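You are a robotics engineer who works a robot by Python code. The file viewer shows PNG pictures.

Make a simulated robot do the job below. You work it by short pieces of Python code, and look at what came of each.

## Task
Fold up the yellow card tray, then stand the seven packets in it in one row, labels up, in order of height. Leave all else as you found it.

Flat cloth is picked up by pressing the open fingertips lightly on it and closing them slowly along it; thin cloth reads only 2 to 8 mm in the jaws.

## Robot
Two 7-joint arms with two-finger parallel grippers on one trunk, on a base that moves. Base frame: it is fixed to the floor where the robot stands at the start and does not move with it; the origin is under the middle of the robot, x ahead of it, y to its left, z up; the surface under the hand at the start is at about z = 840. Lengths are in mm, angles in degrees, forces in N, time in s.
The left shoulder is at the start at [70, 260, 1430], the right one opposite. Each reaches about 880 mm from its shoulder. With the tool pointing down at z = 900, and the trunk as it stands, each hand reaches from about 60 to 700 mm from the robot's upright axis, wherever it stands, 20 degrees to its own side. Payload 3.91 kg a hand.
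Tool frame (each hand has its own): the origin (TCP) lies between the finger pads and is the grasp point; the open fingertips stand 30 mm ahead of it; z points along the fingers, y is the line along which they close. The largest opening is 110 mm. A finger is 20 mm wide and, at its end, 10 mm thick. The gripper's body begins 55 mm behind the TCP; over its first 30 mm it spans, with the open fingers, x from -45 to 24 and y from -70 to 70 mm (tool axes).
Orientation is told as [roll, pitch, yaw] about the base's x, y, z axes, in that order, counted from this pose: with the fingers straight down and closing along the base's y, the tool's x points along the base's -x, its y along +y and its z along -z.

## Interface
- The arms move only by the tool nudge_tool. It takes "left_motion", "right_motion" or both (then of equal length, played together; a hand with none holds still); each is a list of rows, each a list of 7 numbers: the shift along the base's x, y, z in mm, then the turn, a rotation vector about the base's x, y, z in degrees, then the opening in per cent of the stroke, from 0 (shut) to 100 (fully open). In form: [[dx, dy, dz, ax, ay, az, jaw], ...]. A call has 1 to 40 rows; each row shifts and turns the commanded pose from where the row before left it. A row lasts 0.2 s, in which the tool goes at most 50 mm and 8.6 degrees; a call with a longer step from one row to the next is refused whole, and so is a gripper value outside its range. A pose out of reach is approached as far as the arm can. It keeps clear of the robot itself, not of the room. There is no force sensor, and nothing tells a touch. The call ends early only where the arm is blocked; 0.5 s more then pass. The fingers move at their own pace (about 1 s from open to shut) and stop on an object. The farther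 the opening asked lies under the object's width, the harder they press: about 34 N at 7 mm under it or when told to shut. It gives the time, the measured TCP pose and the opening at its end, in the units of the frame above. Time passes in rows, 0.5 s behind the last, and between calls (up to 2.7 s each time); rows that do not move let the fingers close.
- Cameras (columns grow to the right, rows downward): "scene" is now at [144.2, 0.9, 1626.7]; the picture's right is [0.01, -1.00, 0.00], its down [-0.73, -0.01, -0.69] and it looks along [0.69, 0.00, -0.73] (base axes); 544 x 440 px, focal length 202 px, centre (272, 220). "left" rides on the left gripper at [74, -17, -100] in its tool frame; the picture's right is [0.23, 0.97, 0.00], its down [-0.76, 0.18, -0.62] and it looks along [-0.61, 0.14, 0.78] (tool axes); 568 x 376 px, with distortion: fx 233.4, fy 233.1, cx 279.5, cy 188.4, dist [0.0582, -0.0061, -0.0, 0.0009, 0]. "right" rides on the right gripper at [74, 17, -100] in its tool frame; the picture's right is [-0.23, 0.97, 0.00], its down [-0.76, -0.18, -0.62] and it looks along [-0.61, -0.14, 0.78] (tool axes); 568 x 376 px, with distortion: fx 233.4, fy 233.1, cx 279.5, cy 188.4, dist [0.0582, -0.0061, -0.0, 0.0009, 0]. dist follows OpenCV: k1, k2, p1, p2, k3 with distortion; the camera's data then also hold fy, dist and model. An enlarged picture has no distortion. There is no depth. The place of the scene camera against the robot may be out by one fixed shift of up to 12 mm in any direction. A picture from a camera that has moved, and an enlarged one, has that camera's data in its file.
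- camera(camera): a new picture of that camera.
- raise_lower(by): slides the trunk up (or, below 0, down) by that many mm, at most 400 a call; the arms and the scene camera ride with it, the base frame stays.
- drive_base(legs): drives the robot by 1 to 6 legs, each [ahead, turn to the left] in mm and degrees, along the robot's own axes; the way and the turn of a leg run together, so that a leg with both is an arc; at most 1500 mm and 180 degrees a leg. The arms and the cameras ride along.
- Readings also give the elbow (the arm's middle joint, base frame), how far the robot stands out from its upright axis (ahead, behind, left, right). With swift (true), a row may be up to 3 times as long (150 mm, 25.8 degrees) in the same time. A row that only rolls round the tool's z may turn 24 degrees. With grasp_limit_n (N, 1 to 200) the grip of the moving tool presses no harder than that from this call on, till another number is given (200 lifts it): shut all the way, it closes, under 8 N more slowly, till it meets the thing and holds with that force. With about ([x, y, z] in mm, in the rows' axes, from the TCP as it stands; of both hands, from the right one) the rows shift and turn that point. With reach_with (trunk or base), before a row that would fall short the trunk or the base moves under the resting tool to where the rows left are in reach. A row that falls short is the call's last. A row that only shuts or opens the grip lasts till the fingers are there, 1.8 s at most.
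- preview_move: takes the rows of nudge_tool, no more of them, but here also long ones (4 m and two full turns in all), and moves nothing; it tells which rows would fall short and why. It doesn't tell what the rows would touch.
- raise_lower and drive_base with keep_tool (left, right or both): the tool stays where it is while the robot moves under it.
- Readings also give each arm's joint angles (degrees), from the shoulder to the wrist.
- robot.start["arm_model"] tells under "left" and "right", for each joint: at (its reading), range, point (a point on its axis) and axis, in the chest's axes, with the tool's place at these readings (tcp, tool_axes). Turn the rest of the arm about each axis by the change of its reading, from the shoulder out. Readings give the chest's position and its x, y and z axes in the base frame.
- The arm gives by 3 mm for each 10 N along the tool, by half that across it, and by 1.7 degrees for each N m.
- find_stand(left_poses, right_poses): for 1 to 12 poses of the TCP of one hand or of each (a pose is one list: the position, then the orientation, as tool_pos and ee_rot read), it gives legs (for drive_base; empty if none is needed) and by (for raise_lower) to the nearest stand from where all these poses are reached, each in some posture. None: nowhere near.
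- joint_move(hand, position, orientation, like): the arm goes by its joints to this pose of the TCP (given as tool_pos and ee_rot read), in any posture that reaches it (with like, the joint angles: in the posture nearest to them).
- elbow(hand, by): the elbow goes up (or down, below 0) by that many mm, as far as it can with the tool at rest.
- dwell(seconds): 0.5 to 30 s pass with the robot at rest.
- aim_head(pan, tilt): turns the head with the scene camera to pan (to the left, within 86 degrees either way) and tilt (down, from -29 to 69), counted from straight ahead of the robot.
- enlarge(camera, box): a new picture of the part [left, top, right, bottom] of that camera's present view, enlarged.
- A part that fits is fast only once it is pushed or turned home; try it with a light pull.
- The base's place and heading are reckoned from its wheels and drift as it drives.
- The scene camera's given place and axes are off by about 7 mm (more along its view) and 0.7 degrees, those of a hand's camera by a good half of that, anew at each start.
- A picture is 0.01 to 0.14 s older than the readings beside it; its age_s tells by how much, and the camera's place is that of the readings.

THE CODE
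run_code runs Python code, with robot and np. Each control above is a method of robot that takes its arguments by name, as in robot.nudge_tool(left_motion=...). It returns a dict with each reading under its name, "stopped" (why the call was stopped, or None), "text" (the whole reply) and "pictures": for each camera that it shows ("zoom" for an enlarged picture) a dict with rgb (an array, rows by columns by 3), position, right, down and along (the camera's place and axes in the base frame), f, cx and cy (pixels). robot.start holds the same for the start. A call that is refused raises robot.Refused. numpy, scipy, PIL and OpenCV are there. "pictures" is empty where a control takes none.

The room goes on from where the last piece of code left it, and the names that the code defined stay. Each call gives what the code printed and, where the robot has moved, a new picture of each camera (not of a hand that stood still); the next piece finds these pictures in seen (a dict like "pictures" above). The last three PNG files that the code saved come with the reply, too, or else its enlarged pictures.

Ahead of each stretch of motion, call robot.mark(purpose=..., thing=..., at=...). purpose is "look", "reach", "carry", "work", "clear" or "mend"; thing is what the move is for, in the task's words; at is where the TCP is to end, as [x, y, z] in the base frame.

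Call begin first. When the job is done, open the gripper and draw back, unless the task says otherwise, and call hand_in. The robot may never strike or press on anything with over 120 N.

Request:
begin()

```text
The code runs in /workdir/runs/start0.
time_s: 0.0
left_tool_pos: [489.6, 403.0, 1032.0]
left_ee_rot: [0.0, 0.0, -0.1]
left_opening: 109.8
left_joint angles: [78.5, 52.5, -99.5, 94.9, -72.0, -8.5, 131.6]
left_elbow: [316.6, 543.4, 1372.4]
right_tool_pos: [510.4, -135.5, 973.2]
right_ee_rot: [0.0, 0.0, 0.1]
right_opening: 109.8
right_joint angles: [18.7, -5.9, -13.3, 90.9, -3.4, -110.6, 17.7]
right_elbow: [214.7, -214.3, 1086.5]
trunk travel left (down, up): [-940.0, 0.0]
robot x, y, heading: [0.0, -0.3, 0.0]
stands out: [558.0, 284.0, 616.0, 323.0]
chest position: [0.2, 0.3, 1429.9]
chest axes: [[1.0, 0.0, -0.0002], [0.0, 1.0, -0.0002], [0.0002, 0.0002, 1.0]]
head pan, tilt: [0.4, 46.5]
at 0 s; pictures: scene, right, left
```

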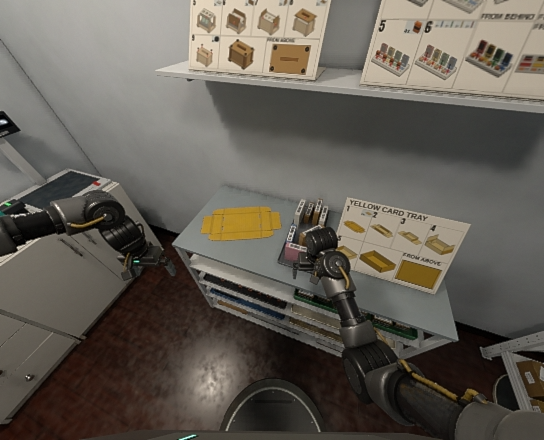

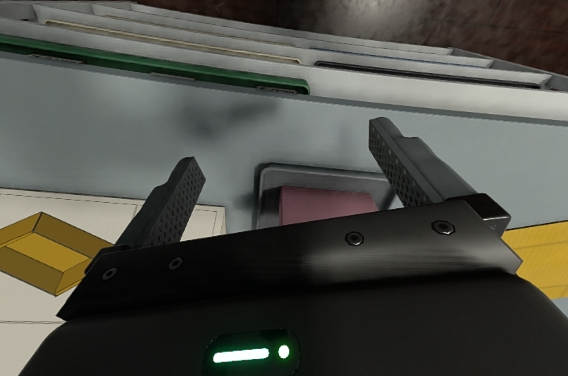

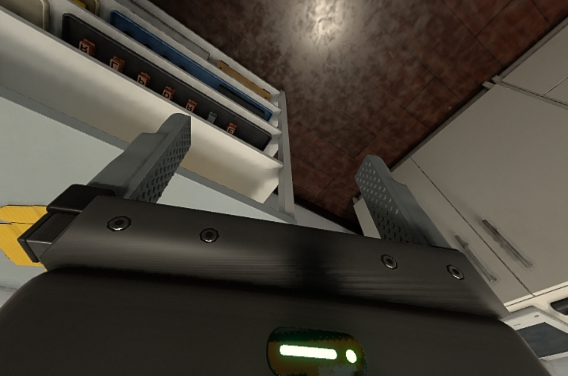

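```python
from PIL import Image
import cv2
def save(p,name):
    Image.fromarray(np.asarray(p['rgb']).astype(np.uint8)).save(name)
print(robot.start.keys())
print({k:v for k,v in robot.start['pictures']['scene'].items() if k!='rgb'})
z1=robot.enlarge(camera='scene',box=[190,180,300,265])['pictures']['zoom']; save(z1,'z1.png')
z2=robot.enlarge(camera='scene',box=[325,185,480,305])['pictures']['zoom']; save(z2,'z2.png')
z3=robot.enlarge(camera='scene',box=[265,185,365,285])['pictures']['zoom']; save(z3,'z3.png')
for z in (z1,z2,z3): print(z['rgb'].shape,{k:v for k,v in z.items() if k!='rgb'})
```

```text
dict_keys(['stopped', 'text', 'time_s', 'left_tool_pos', 'left_ee_rot', 'left_opening', 'left_joint angles', 'left_elbow', 'right_tool_pos', 'right_ee_rot', 'right_opening', 'right_joint angles', 'right_elbow', 'trunk travel left (down, up)', 'robot x, y, heading', 'stands out', 'chest position', 'chest axes', 'head pan, tilt', 'pictures', 'arm_model'])
{'position': array([1.4420e+02, 9.0000e-01, 1.6267e+03]), 'right': array([ 7.3e-03, -1.0e+00,  2.0e-04]), 'down': array([-0.7252, -0.0054, -0.6885]), 'along': array([ 0.6885,  0.0049, -0.7252]), 'f': 201.7, 'cx': 272.0, 'cy': 220.0, 'age_s': 0.042}
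(440, 544, 3) {'position': array([1.4420e+02, 9.0000e-01, 1.6267e+03]), 'right': array([ 7.3e-03, -1.0e+00,  2.0e-04]), 'down': array([-0.7252, -0.0054, -0.6885]), 'along': array([ 0.6885,  0.0049, -0.7252]), 'f': 997.7, 'cx': 405.5, 'cy': 207.6, 'age_s': 0.042}
(440, 544, 3) {'position': array([1.4420e+02, 9.0000e-01, 1.6267e+03]), 'right': array([ 7.3e-03, -1.0e+00,  2.0e-04]), 'down': array([-0.7252, -0.0054, -0.6885]), 'along': array([ 0.6885,  0.0049, -0.7252]), 'f': 708.0, 'cx': -186.0, 'cy': 132.3, 'age_s': 0.042}
(440, 544, 3) {'position': array([1.4420e+02, 9.0000e-01, 1.6267e+03]), 'right': array([ 7.3e-03, -1.0e+00,  2.0e-04]), 'down': array([-0.7252, -0.0054, -0.6885]), 'along': array([ 0.6885,  0.0049, -0.7252]), 'f': 887.6, 'cx': 82.8, 'cy': 154.0, 'age_s': 0.042}
at 0 s; pictures: z1.png, z2.png, z3.png
```

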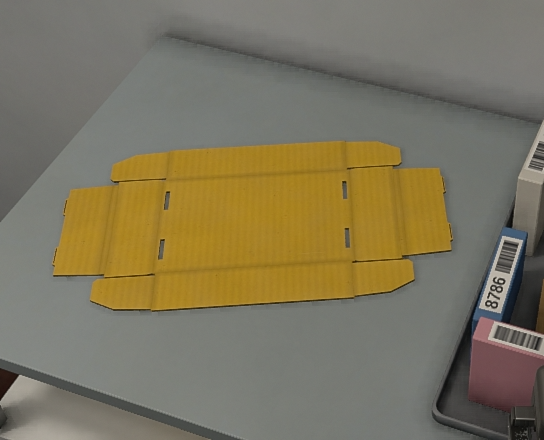

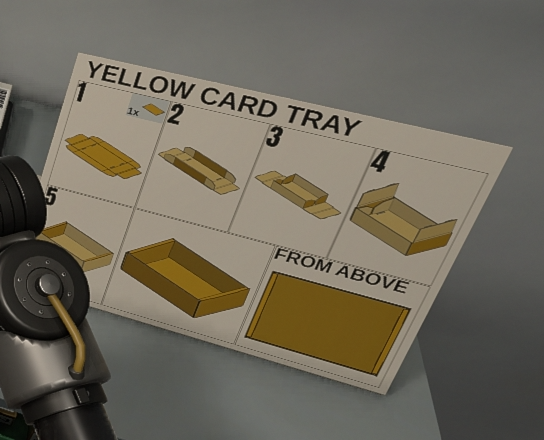

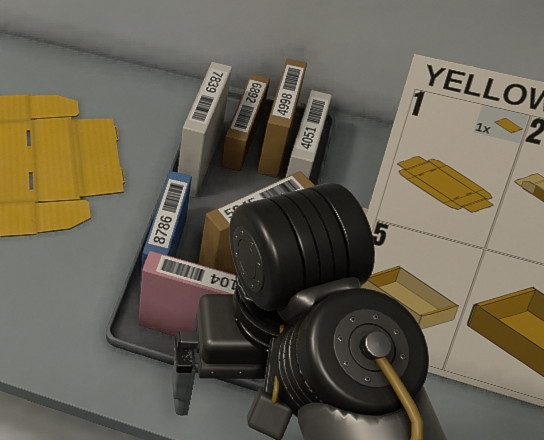

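```python
def zoom(box,name,cam='scene',up=2):
    z=robot.enlarge(camera=cam,box=box)['pictures']['zoom']
    im=Image.fromarray(np.asarray(z['rgb']).astype(np.uint8))
    if up!=1: im=im.resize((im.width*up,im.height*up),Image.LANCZOS)
    im.save(name); return z
a=zoom([338,200,408,250],'z1.png')
b=zoom([395,210,465,265],'z2.png')
c=zoom([330,235,400,290],'z3.png')
print(robot.start['arm_model'])
```

```text
{'left': {'at': [78.47, 52.51, -99.46, 94.85, -71.99, -8.51, 131.61], 'range': [[-66.0, 170.0], [-23.0, 147.0], [-147.0, 147.0], [2.0, 144.0], [-84.0, 84.0], [-115.0, 115.0], [-172.0, 172.0]], 'point': [[69.8, 187.5, 0.1], [69.8, 259.9, 0.1], [137.5, 350.0, -13.7], [318.2, 541.5, -55.7], [496.6, 410.1, -131.3], [489.0, 401.5, -208.0], [489.0, 401.5, -263.0]], 'axis': [[0.0, -1.0, -0.0002], [0.1998, -0.0002, 0.9798], [-0.5964, -0.7935, 0.1215], [-0.3248, 0.1002, -0.9405], [-0.6563, -0.7399, 0.1479], [-0.748, 0.6636, 0.0003], [0.0002, -0.0002, 1.0]], 'slides': [False, False, False, False, False, False, False], 'tcp': [488.9, 401.6, -398.0], 'tool_axes': [[-1.0, -0.0006, 0.0002], [-0.0006, 1.0, 0.0002], [-0.0002, 0.0002, -1.0]]}, 'right': {'at': [18.73, -5.92, -13.32, 90.95, -3.45, -110.56, 17.72], 'range': [[-66.0, 170.0], [-23.0, 147.0], [-147.0, 147.0], [2.0, 144.0], [-84.0, 84.0], [-115.0, 115.0], [-172.0, 172.0]], 'point': [[69.8, -188.0, 0.1], [69.8, -260.4, 0.0], [106.0, -248.7, -106.9], [219.0, -214.2, -346.0], [440.3, -158.1, -293.6], [509.4, -136.0, -266.4], [509.4, -136.0, -321.4]], 'axis': [[0.0, -1.0, -0.0002], [-0.947, 0.0001, -0.3213], [0.3196, 0.1033, -0.9419], [0.2504, -0.9679, -0.0212], [0.3347, 0.1071, -0.9362], [0.3045, -0.9525, -0.0001], [0.0002, 0.0002, -1.0]], 'slides': [False, False, False, False, False, False, False], 'tcp': [509.4, -136.0,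 -456.4], 'tool_axes': [[-1.0, -0.0001, -0.0002], [-0.0001, 1.0, 0.0002], [0.0002, 0.0002, -1.0]]}}
at 0 s; pictures: z1.png, z2.png, z3.png
```

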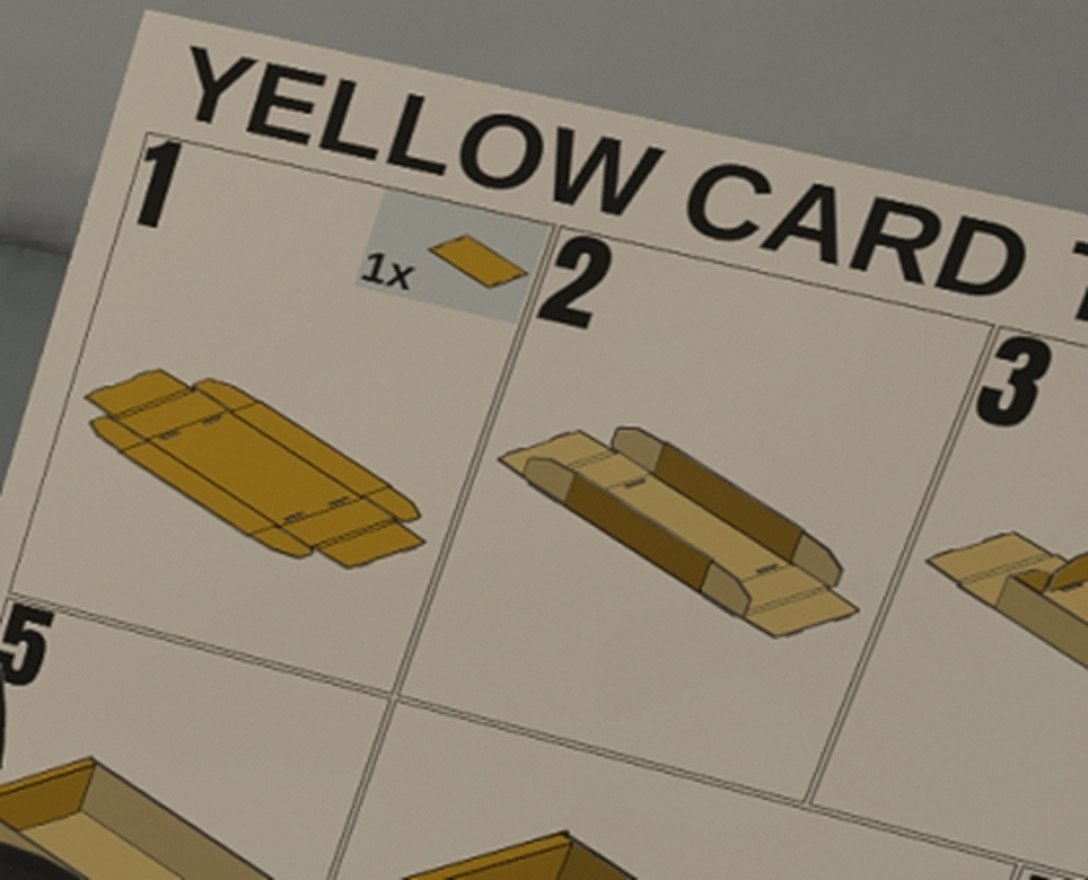

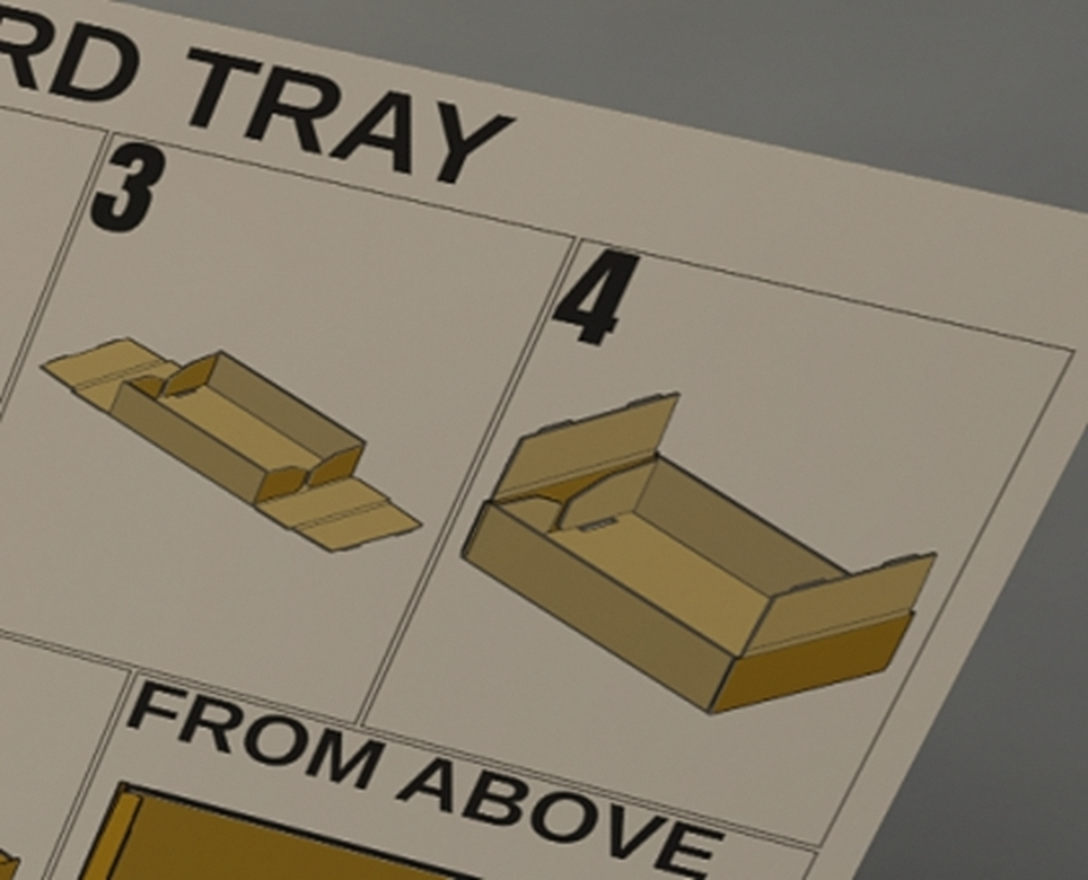

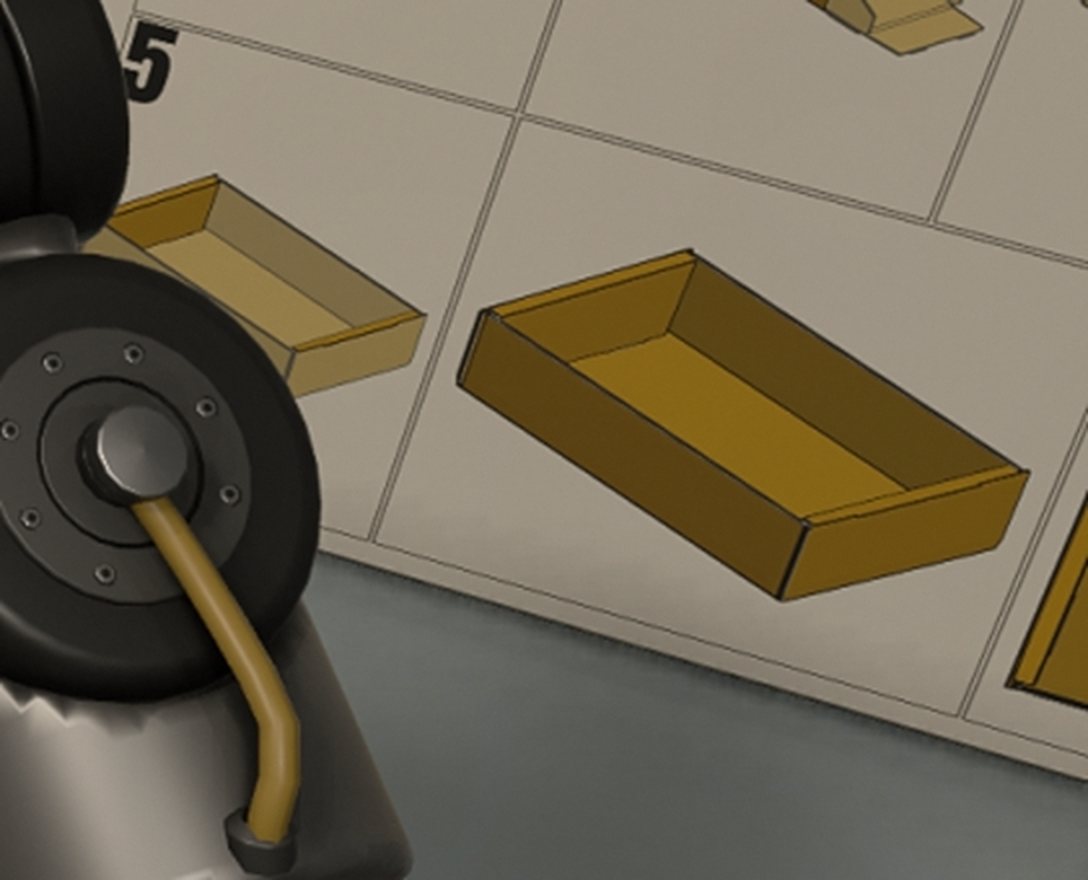

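```python
def ray(p,u,v):
    if 'dist' in p and p.get('dist') is not None:
        K=np.array([[p['f'],0,p['cx']],[0,p.get('fy',p['f']),p['cy']],[0,0,1]])
        xy=cv2.undistortPoints(np.array([[[u,v]]],float),K,np.array(p['dist'],float))[0,0]
    else: xy=((u-p['cx'])/p['f'],(v-p['cy'])/p['f'])
    d=np.array(p['along'])+xy[0]*np.array(p['right'])+xy[1]*np.array(p['down'])
    return np.array(p['position'],float),d/np.linalg.norm(d)
def onz(p,u,v,z):
    o,d=ray(p,u,v); return o+d*(z-o[2])/d[2]
def proj(p,X):
    X=np.asarray(X,float); q=X-np.array(p['position'])
    zc=q@np.array(p['along']); x=q@np.array(p['right'])/zc; y=q@np.array(p['down'])/zc
    if p.get('dist') is not None:
        k1,k2,p1,p2,k3=p['dist']; r2=x*x+y*y; s=1+k1*r2+k2*r2**2+k3*r2**3
        x,y=x*s+2*p1*x*y+p2*(r2+2*x*x), y*s+p1*(r2+2*y*y)+2*p2*x*y
    return np.stack([p['f']*x+p['cx'],p.get('fy',p['f'])*y+p['cy']],-1)
def rect(p,z,x0,x1,y0,y1,s=2.0,name=None,grid=50):
    # picture: right = -y, down = -x
    W=int((y1-y0)*s);H=int((x1-x0)*s)
    uu,vv=np.meshgrid(np.arange(W),np.arange(H))
    X=np.stack([x1-vv/s,y1-uu/s,np.full(uu.shape,z,float)],-1)
    uv=proj(p,X).astype(np.float32)
    im=cv2.remap(np.asarray(p['rgb']).astype(np.uint8),uv[...,0]-0.5,uv[...,1]-0.5,cv2.INTER_CUBIC)
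    out=im.copy()
    if grid:
        for x in range(int(np.ceil(x0/grid))*grid,int(x1),grid):
            v=int(round((x1-x)*s)); cv2.line(out,(0,v),(12,v),(255,0,0),1); cv2.putText(out,str(x),(14,v+4),0,0.4,(255,0,0))
            for y in range(int(np.ceil(y0/grid))*grid,int(y1),grid):
                u=int(round((y1-y)*s)); cv2.drawMarker(out,(u,v),(255,0,0),cv2.MARKER_CROSS,5,1)
        for y in range(int(np.ceil(y0/grid))*grid,int(y1),grid):
            u=int(round((y1-y)*s)); cv2.line(out,(u,0),(u,12),(255,0,0),1); cv2.putText(out,str(y),(u-12,24),0,0.4,(255,0,0))
    if name: Image.fromarray(out).save(name)
    return im
zb=zoom([196,190,286,262],'z1.png')
rect(zb,840,580,900,-60,420,s=2.5,name='r1.png')
sc=robot.camera(camera='scene')['pictures']['scene']
rect(sc,840,300,1100,-800,600,s=0.8,name='r2.png',grid=100);
```

```text
at 0 s; pictures: z1.png, r1.png, r2.png
```

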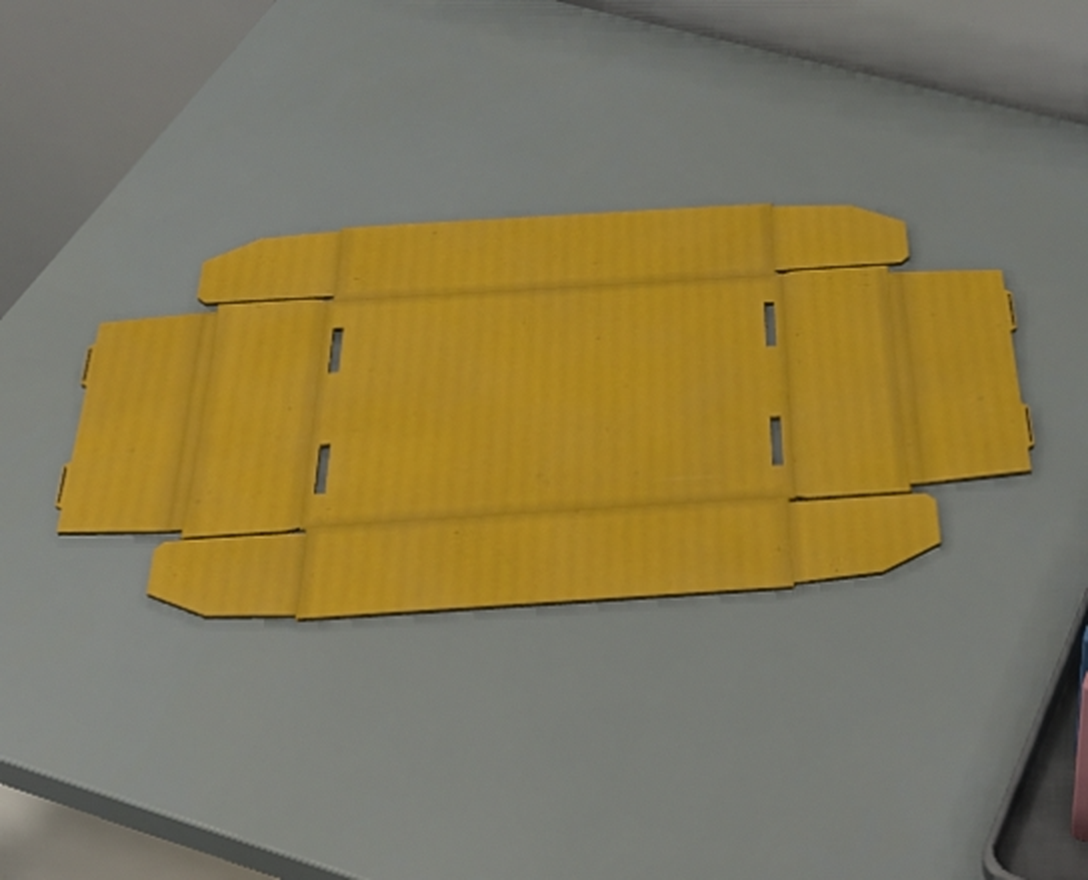

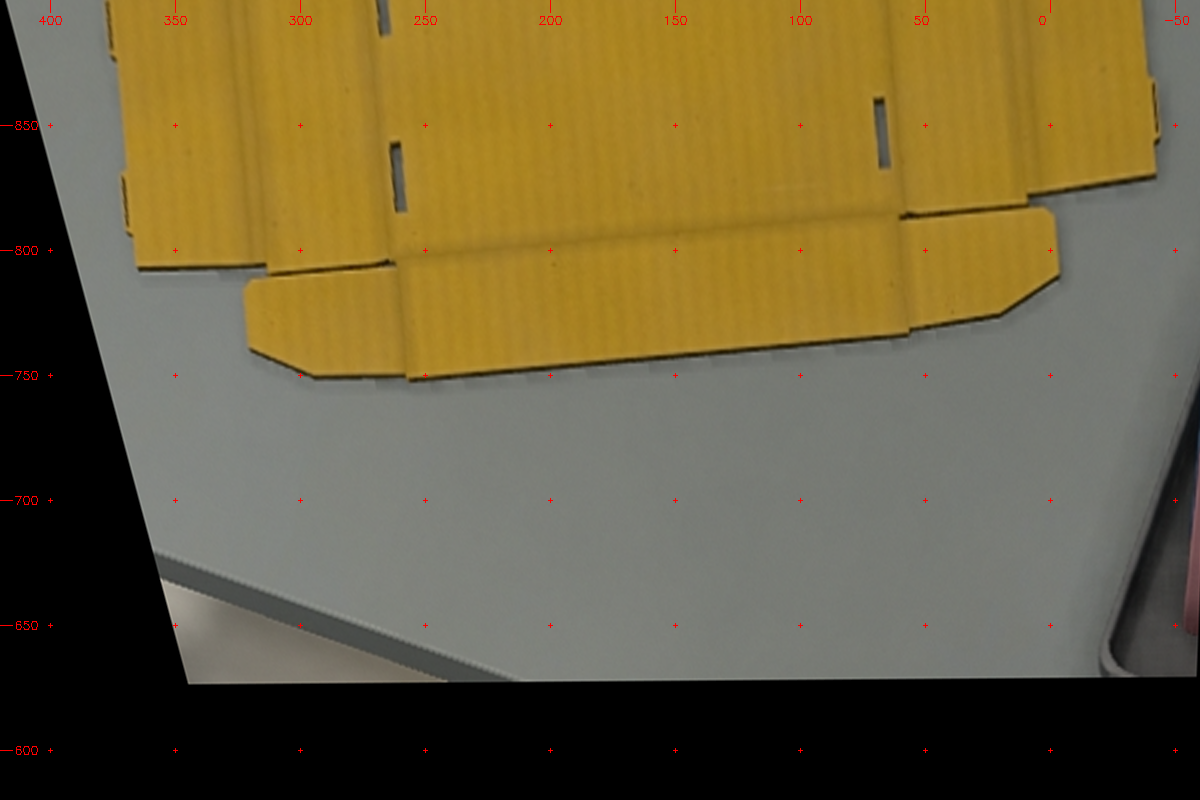

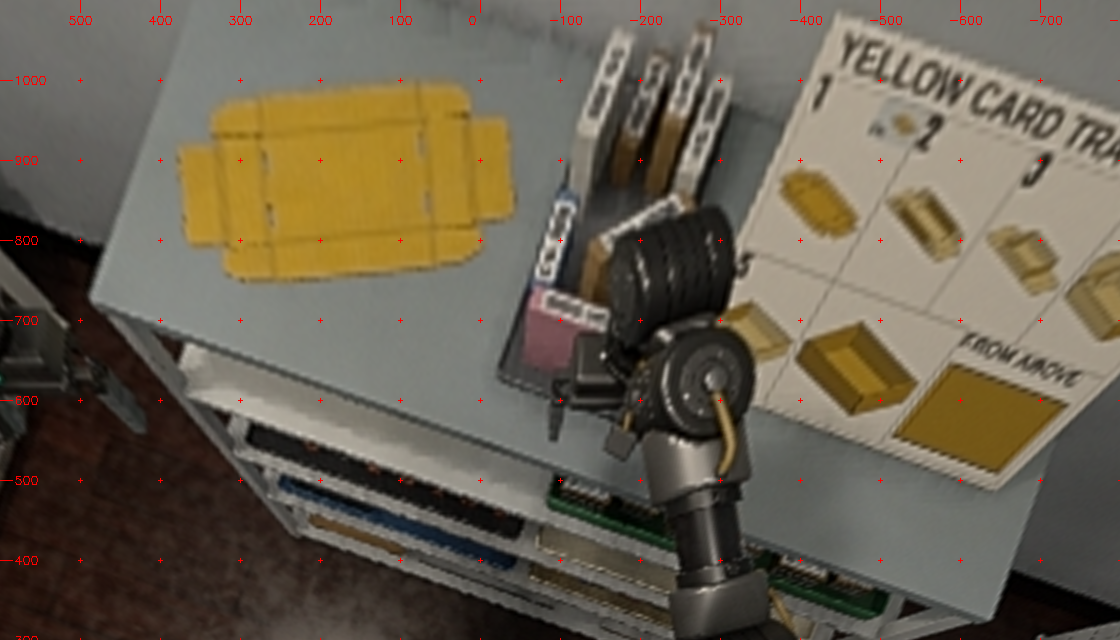

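```python
S0={}
S0['blank']=zb; S0['scene']=sc
S0['pk']=zoom([262,192,352,265],'z1.png')
S0['pk2']=zoom([262,215,352,288],'z4.png')
S0['left']=zoom([0,100,220,300],'z2.png')
S0['shelf']=zoom([140,0,544,200],'z3.png')
S0['rcam']=robot.start['pictures']['right']; S0['lcam']=robot.start['pictures']['left']
print({k:v for k,v in S0['rcam'].items() if k!='rgb'})
import os; os.utime('z1.png')
for nm,(u,v) in dict(tabL=(173,244),tabR=(458,340),tabBL=(223,184),base=(272,379)).items():
    print(nm,onz(sc,u,v,840).round(),onz(sc,u,v,300).round())
```

```text
{'position': array([ 436.7, -118.6, 1072. ]), 'right': array([ 0.227 ,  0.9739, -0.    ]), 'down': array([ 0.7625, -0.1777,  0.6221]), 'along': array([ 0.6058, -0.1411, -0.7829]), 'f': 233.4, 'cx': 279.5, 'cy': 188.4, 'fy': 233.1, 'dist': array([ 0.0582, -0.0061, -0.    ,  0.0009,  0.    ]), 'model': 'radial', 'age_s': 0.042}
tabL [728. 483. 840.] [1128.  815.  300.]
tabR [ 327. -637.  840.] [  453. -1075.   300.]
tabBL [1210.  326.  840.] [1942.  549.  300.]
base [217.   1. 840.] [266.   2. 300.]
at 0 s; pictures: z2.png, z1.png, z3.png
```

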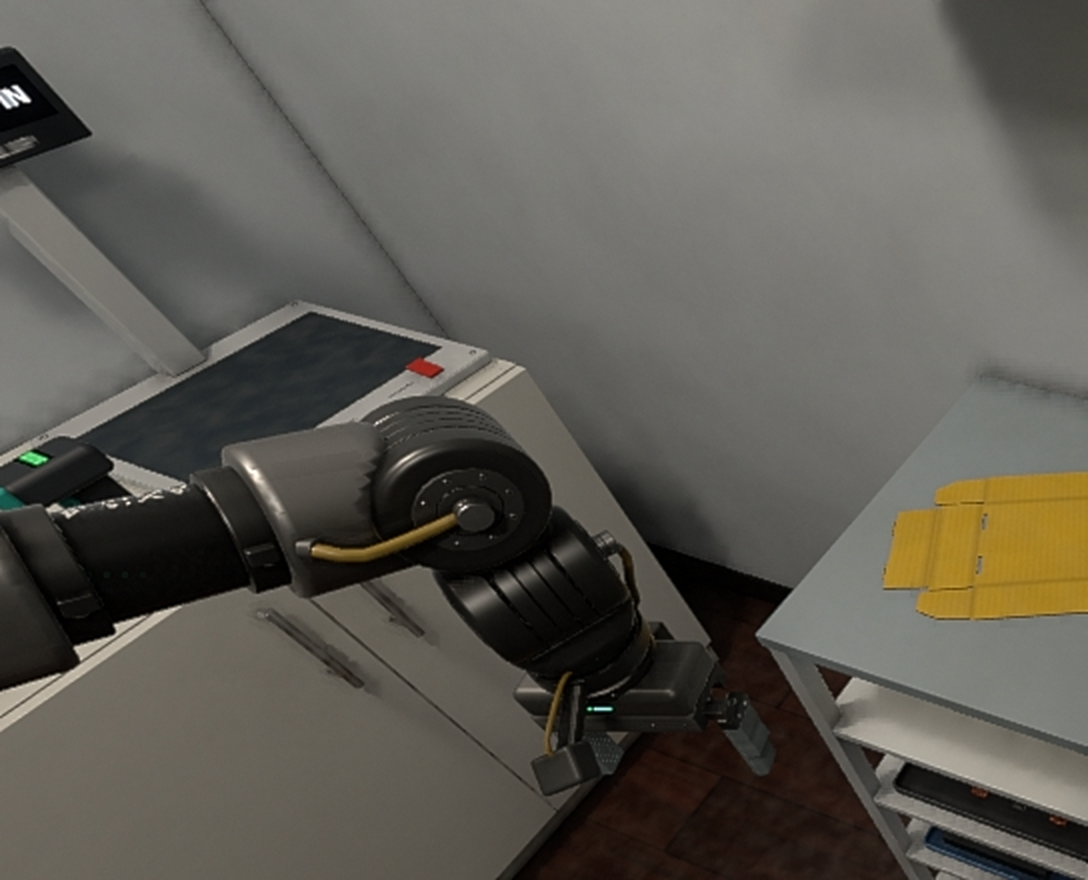

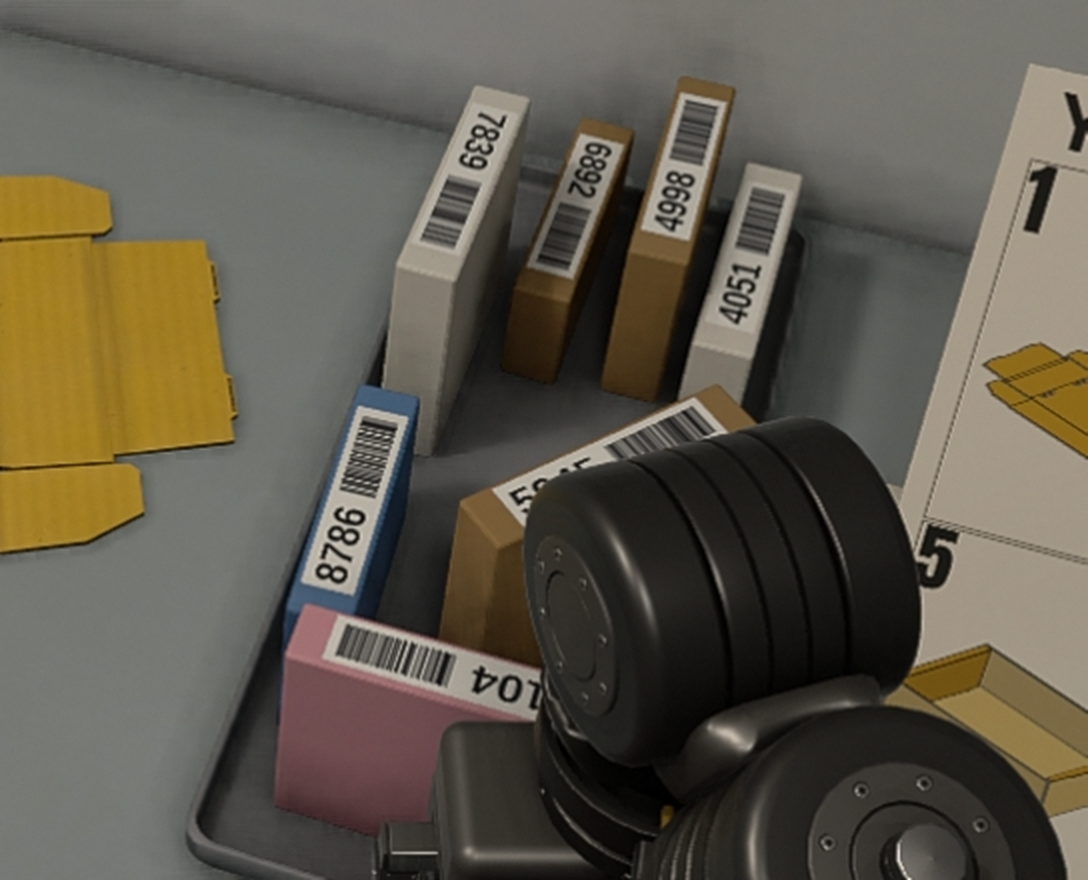

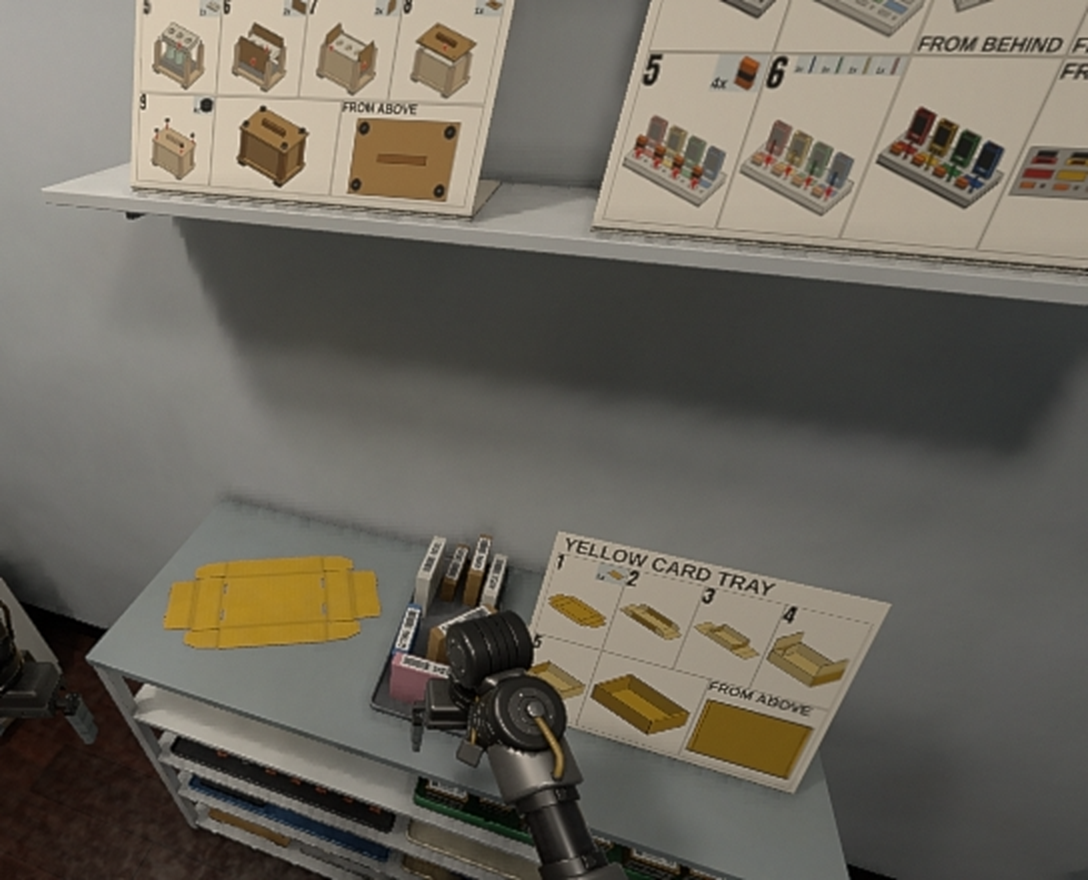

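```python
from scipy.spatial.transform import Rotation as Rot
from scipy.optimize import least_squares
T0=np.array([728,483.]); eu=np.array([0.941,-0.337]); ev=np.array([-0.337,-0.941])
def uv(P): P=np.asarray(P)[:2]-T0; return np.array([P@eu,P@ev]).round()
def onu(p,u,v,U):
    o,d=ray(p,u,v); t=(U-(o[:2]-T0)@eu)/(d[:2]@eu); return o+t*d
zs=S0['shelf']
P=onu(zs,520/2,185/2,510); print('shelf rear',P.round(),uv(P))
Q=onz(zs,43/2,190/2,P[2]); print('shelf front-left',Q.round(),uv(Q))
Q=onz(zs,195/2,828/2,0); print('leg foot',Q.round(),uv(Q))
zl=S0['left']
for nm,(u,v,z) in dict(cabfoot=(710,645,0),cabfoot2=(510,875,0),cabtop=(525,368,880),wallfoot=(790,600,0)).items():
    Q=onz(zl,u/2,v/2,z); print(nm,Q.round(),uv(Q))
# triangulate tray corner etc. with right cam
def tri(obs):
    A=np.zeros((3,3));b=np.zeros(3)
    rs=[ray(*o) for o in obs]
    for o,d in rs:
        M=np.eye(3)-np.outer(d,d);A+=M;b+=M@o
    X=np.linalg.solve(A,b)
    return X,[round(float(np.linalg.norm(np.cross(X-o,d))),1) for o,d in rs]
print('robot',uv([0,0]),'blank',uv([873,168]))
# table edge in the right camera
for (u,v) in [(10,55),(300,99),(560,122)]:
    print(uv(onz(S0['rcam'],u,v,840)))
AM=robot.start['arm_model']
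def fk(h,q,full=False):
    m=AM[h]; R=np.eye(3); t=np.zeros(3); pts=[]
    for i in range(7):
        p=np.array(m['point'][i]); a=np.array(m['axis'][i]); a=a/np.linalg.norm(a)
        pts.append(R@p+t)
        Ri=Rot.from_rotvec(a*np.radians(q[i]-m['at'][i])).as_matrix()
        t=R@(p-Ri@p)+t; R=R@Ri
    P=R@np.array(m['tcp'])+t; A=R@np.array(m['tool_axes']).T
    return (P,A,np.array(pts)) if full else (P,A)
print(fk('left',AM['left']['at'],True)); print(fk('right',[0,0,0,0,0,0,0],True)); print(fk('left',[0,0,0,0,0,0,0],True))
```

```text
shelf rear [1022. -208. 1478.] [510. 551.]
shelf front-left [ 987.  404. 1478.] [270. -13.]
leg foot [735. 474.   0.] [10.  6.]
cabfoot [1318. 1102.    0.] [ 347. -782.]
cabfoot2 [ 797. 1271.    0.] [-200. -765.]
cabtop [1155.  948.  880.] [ 245. -582.]
wallfoot [1449.  965.    0.] [ 516. -696.]
robot [-522.  700.] blank [243. 248.]
[ -4. 883.]
[ -0. 636.]
[ -2. 380.]
(array([ 488.9,  401.6, -398. ]), array([[-1.e+00, -6.e-04, -2.e-04],
       [-6.e-04,  1.e+00,  2.e-04],
       [ 2.e-04,  2.e-04, -1.e+00]]), array([[ 6.980e+01,  1.875e+02,  1.000e-01],
       [ 6.980e+01,  2.599e+02,  1.000e-01],
       [ 1.375e+02,  3.500e+02, -1.370e+01],
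       [ 3.182e+02,  5.415e+02, -5.570e+01],
       [ 4.966e+02,  4.101e+02, -1.313e+02],
       [ 4.890e+02,  4.015e+02, -2.080e+02],
       [ 4.890e+02,  4.015e+02, -2.630e+02]]))
(array([  69.82031231, -260.28664596, -878.00396182]), array([[-1.00000000e+00,  6.08399555e-05,  2.13424270e-04],
       [ 6.08183432e-05,  1.00000002e+00,  8.61380357e-05],
       [-2.13399028e-04,  8.61710210e-05, -1.00000001e+00]]), array([[ 6.98000000e+01, -1.88000000e+02,  1.00000000e-01],
       [ 6.97725388e+01, -2.60400001e+02,  4.52894443e-03],
       [ 6.97278755e+01, -2.60401856e+02, -1.13463255e+02],
       [ 1.00805450e+02, -2.60325028e+02, -3.78344811e+02],
       [ 6.98340529e+01, -2.60285290e+02, -6.10524549e+02],
       [ 6.98205933e+01, -2.60268889e+02, -6.88003963e+02],
       [ 6.98185044e+01, -2.60271279e+02, -7.43003963e+02]]))
(array([  69.71542916,  260.25450647, -877.84200842]), array([[-1.00000018e+00, -1.63678323e-04,  7.99619736e-05],
       [-1.63619546e-04,  1.00000016e+00,  2.35248874e-04],
       [-7.98804789e-05,  2.35115822e-04, -1.00000001e+00]]), array([[ 6.98000000e+01,  1.87500000e+02,  1.00000000e-01],
       [ 6.97858122e+01,  2.59899998e+02,  1.11585723e-01],
       [ 6.97815652e+01,  2.59933241e+02, -1.13430208e+02],
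       [ 1.00803613e+02,  2.59999297e+02, -3.78244045e+02],
       [ 6.97644404e+01,  2.60059202e+02, -6.10288105e+02],
       [ 6.97722779e+01,  2.60121249e+02, -6.87841997e+02],
       [ 6.97776024e+01,  2.60149716e+02, -7.42841989e+02]]))
at 0 s; pictures: none, as the robot has not moved
```

```python
R0=np.diag([-1.,1,-1])
def rz(d): return Rot.from_euler('z',d,degrees=True).as_matrix()
def ry(d): return Rot.from_euler('y',d,degrees=True).as_matrix()
def rx(d): return Rot.from_euler('x',d,degrees=True).as_matrix()
def ee2R(e): return Rot.from_euler('xyz',e,degrees=True).as_matrix()@R0
def R2ee(R): return Rot.from_matrix(R@R0.T).as_euler('xyz',degrees=True)
def ik(h,P,A,q0,wmid=0.02):
    lo,hi=np.array(AM[h]['range']).T; mid=(lo+hi)/2
    def f(q):
        p,a=fk(h,q)
        return np.r_[p-P,Rot.from_matrix(a@A.T).as_rotvec()*300,wmid*100*((q-mid)/(hi-lo)*2)**3]
    r=least_squares(f,np.clip(q0,lo+1,hi-1),bounds=(lo,hi),max_nfev=60)
    return r.x,np.linalg.norm(r.fun[:6]),np.minimum(r.x-lo,hi-r.x).min()
# robot frame: blank centre at (510,0)
poses={'left':[('drag',(592,-60+0,872),rx(-20)@rz(-90)@R0),('hold',(510,35,872),rx(-20)@rz(-90)@R0),('endL0',(510,200,872),R0),('endL1',(510,100,900),R0)],
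 'right':[('near',(450,-30,872),rx(15)@rz(90)@R0),('far',(575,-30,872),rx(15)@rz(90)@R0),('ear',(595,-160,890),rx(15)@rz(90)@R0),('end0',(510,-230,872),R0),('end1',(510,-100,900),R0),('pk',(560,-510,950),rz(-25)@R0),('pk2',(380,-370,930),rz(60)@R0)]}
for H in (1430,1350,1280,1200):
    print('H',H)
    for h in poses:
        for nm,P,A in poses[h]:
            out=[]
            for q0 in (AM['left']['at'],[30,20,0,80,0,-100,0] if h=='right' else [30,20,0,80,0,100,0],[78,52,99,95,72,8,-40] if h=='right' else [78,52,-99,95,-72,-8,40]):
                q,e,m=ik(h,np.array(P)-[0,0,H],A,np.array(q0,float))
                if e<2: out.append((round(m),q.round().astype(int).tolist()))
            print('  ',h,nm,sorted(out)[::-1][:2])
```

```text
H 1430
   left drag []
   left hold [(31, [55, 10, -89, 61, -53, -12, 40]), (31, [55, 10, -89, 61, -53, -12, 40])]
   left endL0 [(19, [58, 21, -92, 68, -65, -22, 132]), (19, [58, 21, -92, 68, -65, -22, 132])]
   left endL1 [(16, [63, 9, -97, 66, -68, -20, 144]), (16, [63, 9, -97, 66, -68, -20, 144])]
   right near [(29, [54, 12, -93, 75, -55, -22, 52]), (10, [13, -13, -3, 75, -54, -86, -30])]
   right far [(18, [62, -5, -102, 31, -52, 5, 36]), (17, [42, -6, -20, 33, -50, -59, -24])]
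   right ear [(28, [63, 13, -96, 42, -56, 4, 29]), (23, [38, 0, 2, 42, -56, -73, -37])]
   right end0 [(21, [16, -1, -7, 78, 12, -94, -6]), (20, [58, 25, -93, 69, -64, -21, 130])]
   right end1 [(17, [19, -6, -23, 76, 17, -97, 7]), (16, [63, 9, -97, 66, -68, -20, 144])]
   right pk [(20, [69, 42, -96, 47, -64, 2, 121]), (20, [35, 14, 14, 57, 41, -95, -36])]
   right pk2 [(24, [61, 55, -101, 106, -60, -25, 76]), (10, [80, -13, 133, 107, 48, -21, 120])]
H 1350
   left drag [(11, [70, -12, -109, 33, -51, 15, 50]), (11, [70, -12, -109, 33, -51, 15, 50])]
   left hold [(30, [66, 14, -97, 78, -54, -9, 57]), (30, [66, 14, -97, 78, -54, -9, 57])]
   left endL0 [(18, [73, 24, -105, 84, -66, -13, 149]), (18, [73, 24, -105, 84, -66, -13, 149])]
   left endL1 [(12, [77, 11, -107, 81, -69, -10, 160]), (12, [77, 11, -107, 81, -69, -10, 160])]
   right near [(27, [68, 13, -103, 90, -57, -17, 71]), (11, [12, -12, -26, 93, 36, -104, -97])]
   right far [(26, [70, 4, -100, 55, -58, 0, 50]), (10, [37, -13, 3, 53, -63, -86, -22])]
   right ear [(27, [74, 19, -102, 63, -57, 5, 44]), (12, [31, -11, 7, 71, 8, -102, -98])]
   right end0 [(18, [73, 28, -105, 85, -66, -13, 146]), (6, [18, 3, -14, 91, 22, -109, -9])]
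   right end1 [(12, [77, 11, -107, 81, -69, -10, 160]), (4, [23, -3, -30, 88, 24, -111, 6])]
   right pk [(18, [85, 6, 115, 62, 66, 7, -136]), (17, [82, 48, -107, 62, -67, 6, 131])]
   right pk2 [(19, [79, 57, -112, 118, -65, -19, 88]), (10, [93, -13, 133, 119, 50, -17, 111])]
H 1280
   left drag [(17, [77, -6, -102, 49, -57, 9, 57]), (17, [77, -6, -102, 49, -57, 9, 57])]
   left hold [(29, [77, 16, -102, 88, -55, -5, 69]), (29, [77, 16, -102, 88, -55, -5, 69])]
   left endL0 [(14, [84, 25, -111, 94, -67, -7, 158]), (14, [84, 25, -111, 94, -67, -7, 158])]
   left endL1 [(3, [88, 12, -111, 91, -68, -2, 169]), (3, [88, 12, -111, 91, -68, -2, 169])]
   right near [(27, [79, 14, -107, 100, -57, -12, 83]), (0, [13, -14, -21, 103, 14, -115, -79])]
   right far [(26, [80, 7, -105, 68, -58, 4, 62]), (6, [32, -17, -15, 74, 30, -106, -98])]
   right ear [(26, [83, 22, -107, 74, -58, 9, 53]), (2, [96, -21, 140, 74, 57, 9, 125])]
   right end0 [(17, [84, 29, -111, 95, -66, -7, 155])]
   right end1 [(3, [88, 11, -111, 91, -68, -2, 169])]
   right pk [(19, [96, 5, 117, 71, 65, 14, -143]), (14, [95, 50, -116, 70, -70, 10, 136])]
   right pk2 [(16, [95, 58, -119, 127, -68, -12, 95]), (11, [104, -12, 133, 127, 50, -11, 104])]
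H 1200
   left drag [(20, [88, -3, -105, 61, -57, 14, 68]), (20, [88, -3, -105, 61, -57, 14, 68])]
   left hold [(28, [89, 17, -105, 97, -56, 1, 79]), (28, [89, 17, -105, 97, -56, 1, 79])]
   left endL0 [(6, [97, 26, -115, 102, -67, 2, 166]), (6, [97, 26, -115, 102, -67, 2, 166])]
   left endL1 [(0, [93, 14, -102, 96, -79, 2, 172]), (0, [93, 14, -102, 96, -79, 2, 172])]
   right near [(27, [92, 14, -108, 108, -57, -5, 93])]
   right far [(26, [91, 9, -108, 77, -58, 10, 71])]
   right ear [(25, [94, 24, -110, 81, -59, 14, 60]), (2, [108, -21, 144, 82, 58, 15, 123])]
   right end0 [(10, [97, 30, -116, 103, -67, 1, 162])]
   right end1 [(0, [93, 14, -102, 96, -79, 2, 172])]
   right pk [(19, [106, 4, 118, 76, 65, 23, -147]), (11, [109, 49, -125, 74, -73, 17, 138])]
   right pk2 [(11, [114, 58, -125, 133, -71, -1, 101]), (10, [117, -13, 131, 133, 48, -1, 100])]
at 0 s; pictures: none, as the robot has not moved
```

```python
ST={}
def upd(r,show=True):
    for k,v in r.items():
        if k not in('pictures','text'): ST[k]=v
    if show:
        print('t',r.get('time_s'),'stopped',r.get('stopped'))
        for h in('left','right'):
            print(' ',h,np.round(r[h+'_tool_pos'],1),np.round(r[h+'_ee_rot'],1),r[h+'_opening'],np.round(r[h+'_joint angles']).astype(int).tolist())
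        print('  chest',r['chest position'],r['robot x, y, heading'])
    return r
robot.mark(purpose='reach',thing='yellow card tray',at=[870,230,1030])
r=upd(robot.drive_base(legs=[[0,37.4],[352,0],[0,-32.4]]))
print(r['text'])
```

```text
t 6.0 stopped None
  left [ 730.4  659.1 1031.7] [0.  0.1 5.3] 109.8 [78, 52, -99, 95, -72, -9, 132]
  right [801.1 125.3 973.5] [-0.1  0.   5.3] 109.8 [19, -6, -13, 91, -3, -110, 18]
  chest [280.4, 212.7, 1429.1] [280.1, 213.5, 5.3]
time_s: 6.0
left_tool_pos: [730.4, 659.1, 1031.7]
left_ee_rot: [0.0, 0.1, 5.3]
left_opening: 109.8
left_joint angles: [78.3, 52.5, -99.3, 94.8, -72.1, -8.6, 131.6]
left_elbow: [545.4, 783.4, 1374.7]
right_tool_pos: [801.1, 125.3, 973.5]
right_ee_rot: [-0.1, 0.0, 5.3]
right_opening: 109.8
right_joint angles: [18.7, -5.9, -13.4, 90.9, -3.4, -110.5, 17.8]
right_elbow: [517.7, 21.2, 1083.6]
trunk travel left (down, up): [-940.0, 0.0]
robot x, y, heading: [280.1, 213.5, 5.3]
stands out: [558.0, 284.0, 616.0, 323.0]
chest position: [280.4, 212.7, 1429.1]
chest axes: [[0.9957, 0.0922, -0.0003], [-0.0922, 0.9957, 0.0005], [0.0003, -0.0005, 1.0]]
head pan, tilt: [0.4, 46.5]
at 6 s; pictures: scene, right, left
```

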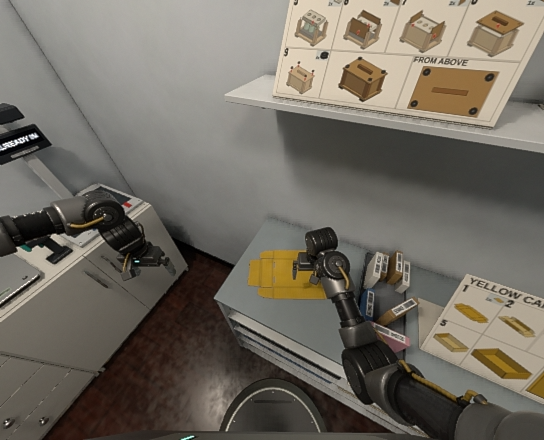

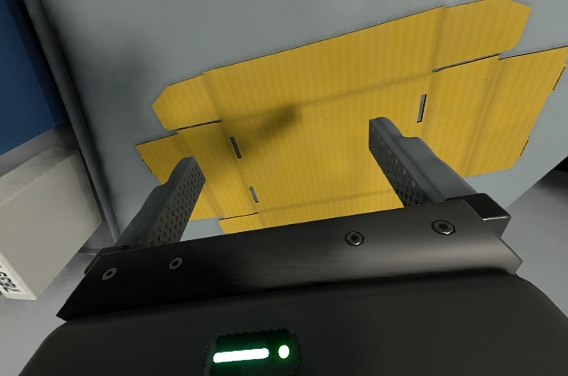

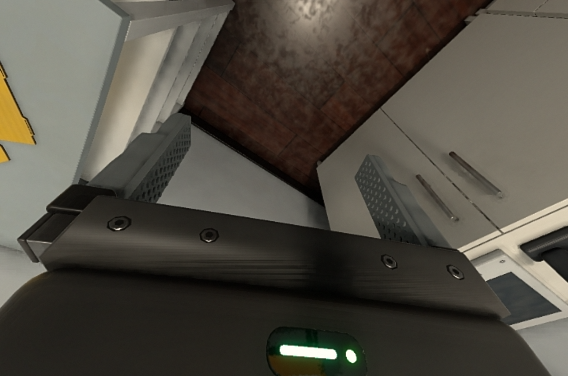

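```python
S1=dict(seen)
S1['r_a']=zoom([120,50,320,240],'z1.png','right')
S1['r_b']=zoom([380,0,568,190],'z2.png','right')
S1['l_a']=zoom([0,50,140,180],'z3.png','left')
```

```text
at 6 s; pictures: z1.png, z2.png, z3.png
```

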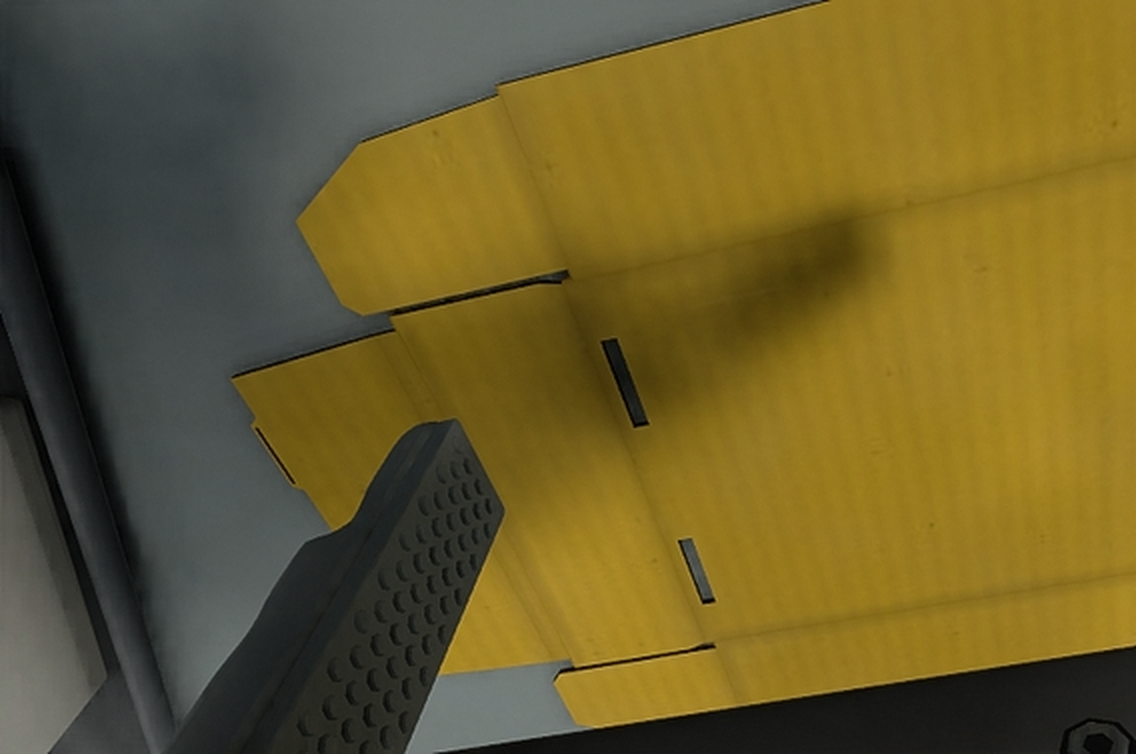

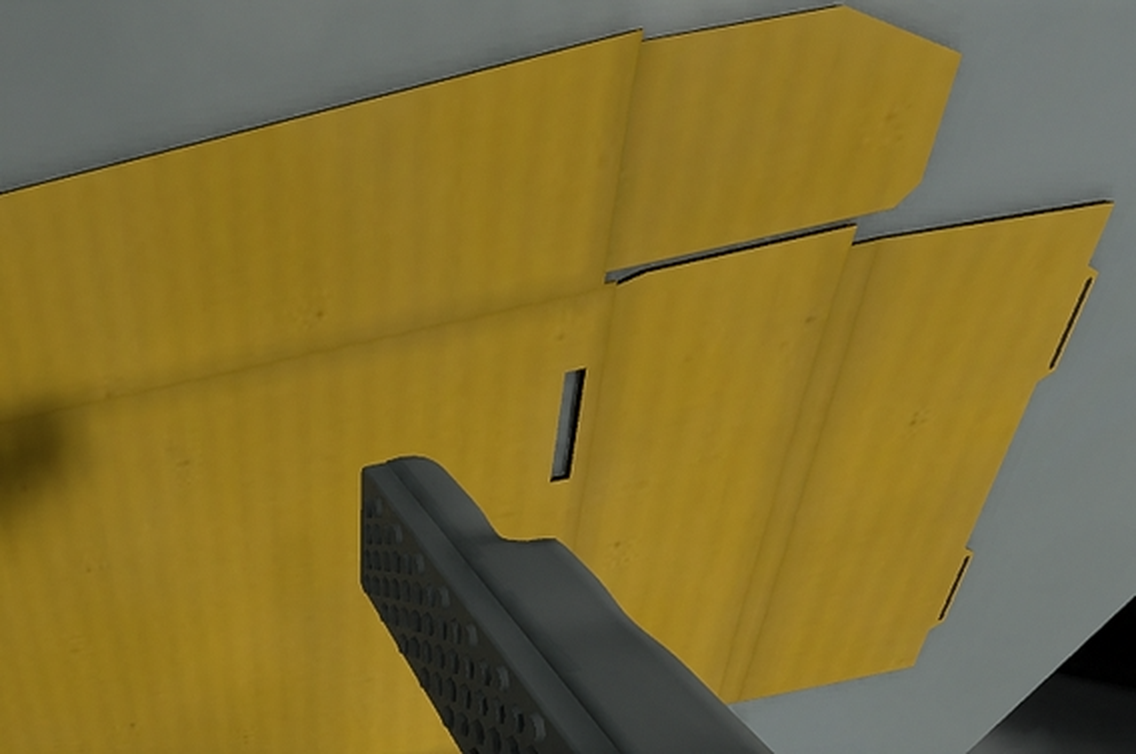

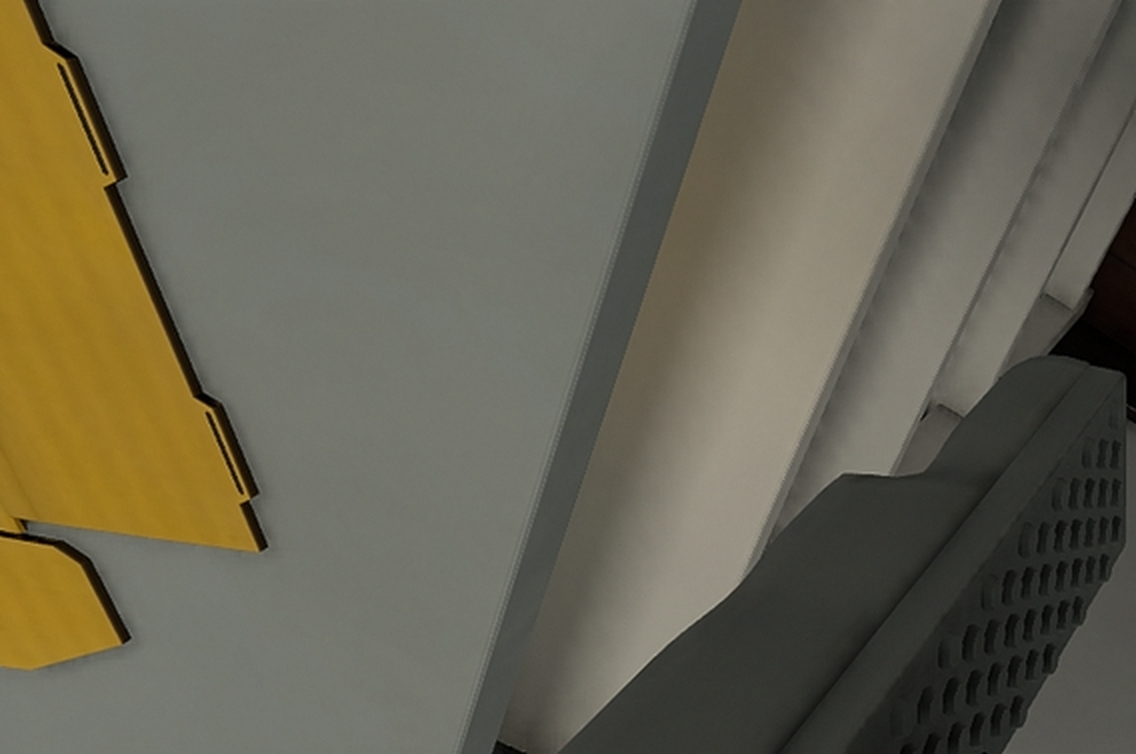

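```python
S1['s_a']=zoom([240,238,330,311],'z1.png')
S1['s_pk']=zoom([345,240,435,313],'z2.png')
S1['s_pk2']=zoom([345,283,435,356],'z3.png')
```

```text
at 6 s; pictures: z1.png, z2.png, z3.png
```

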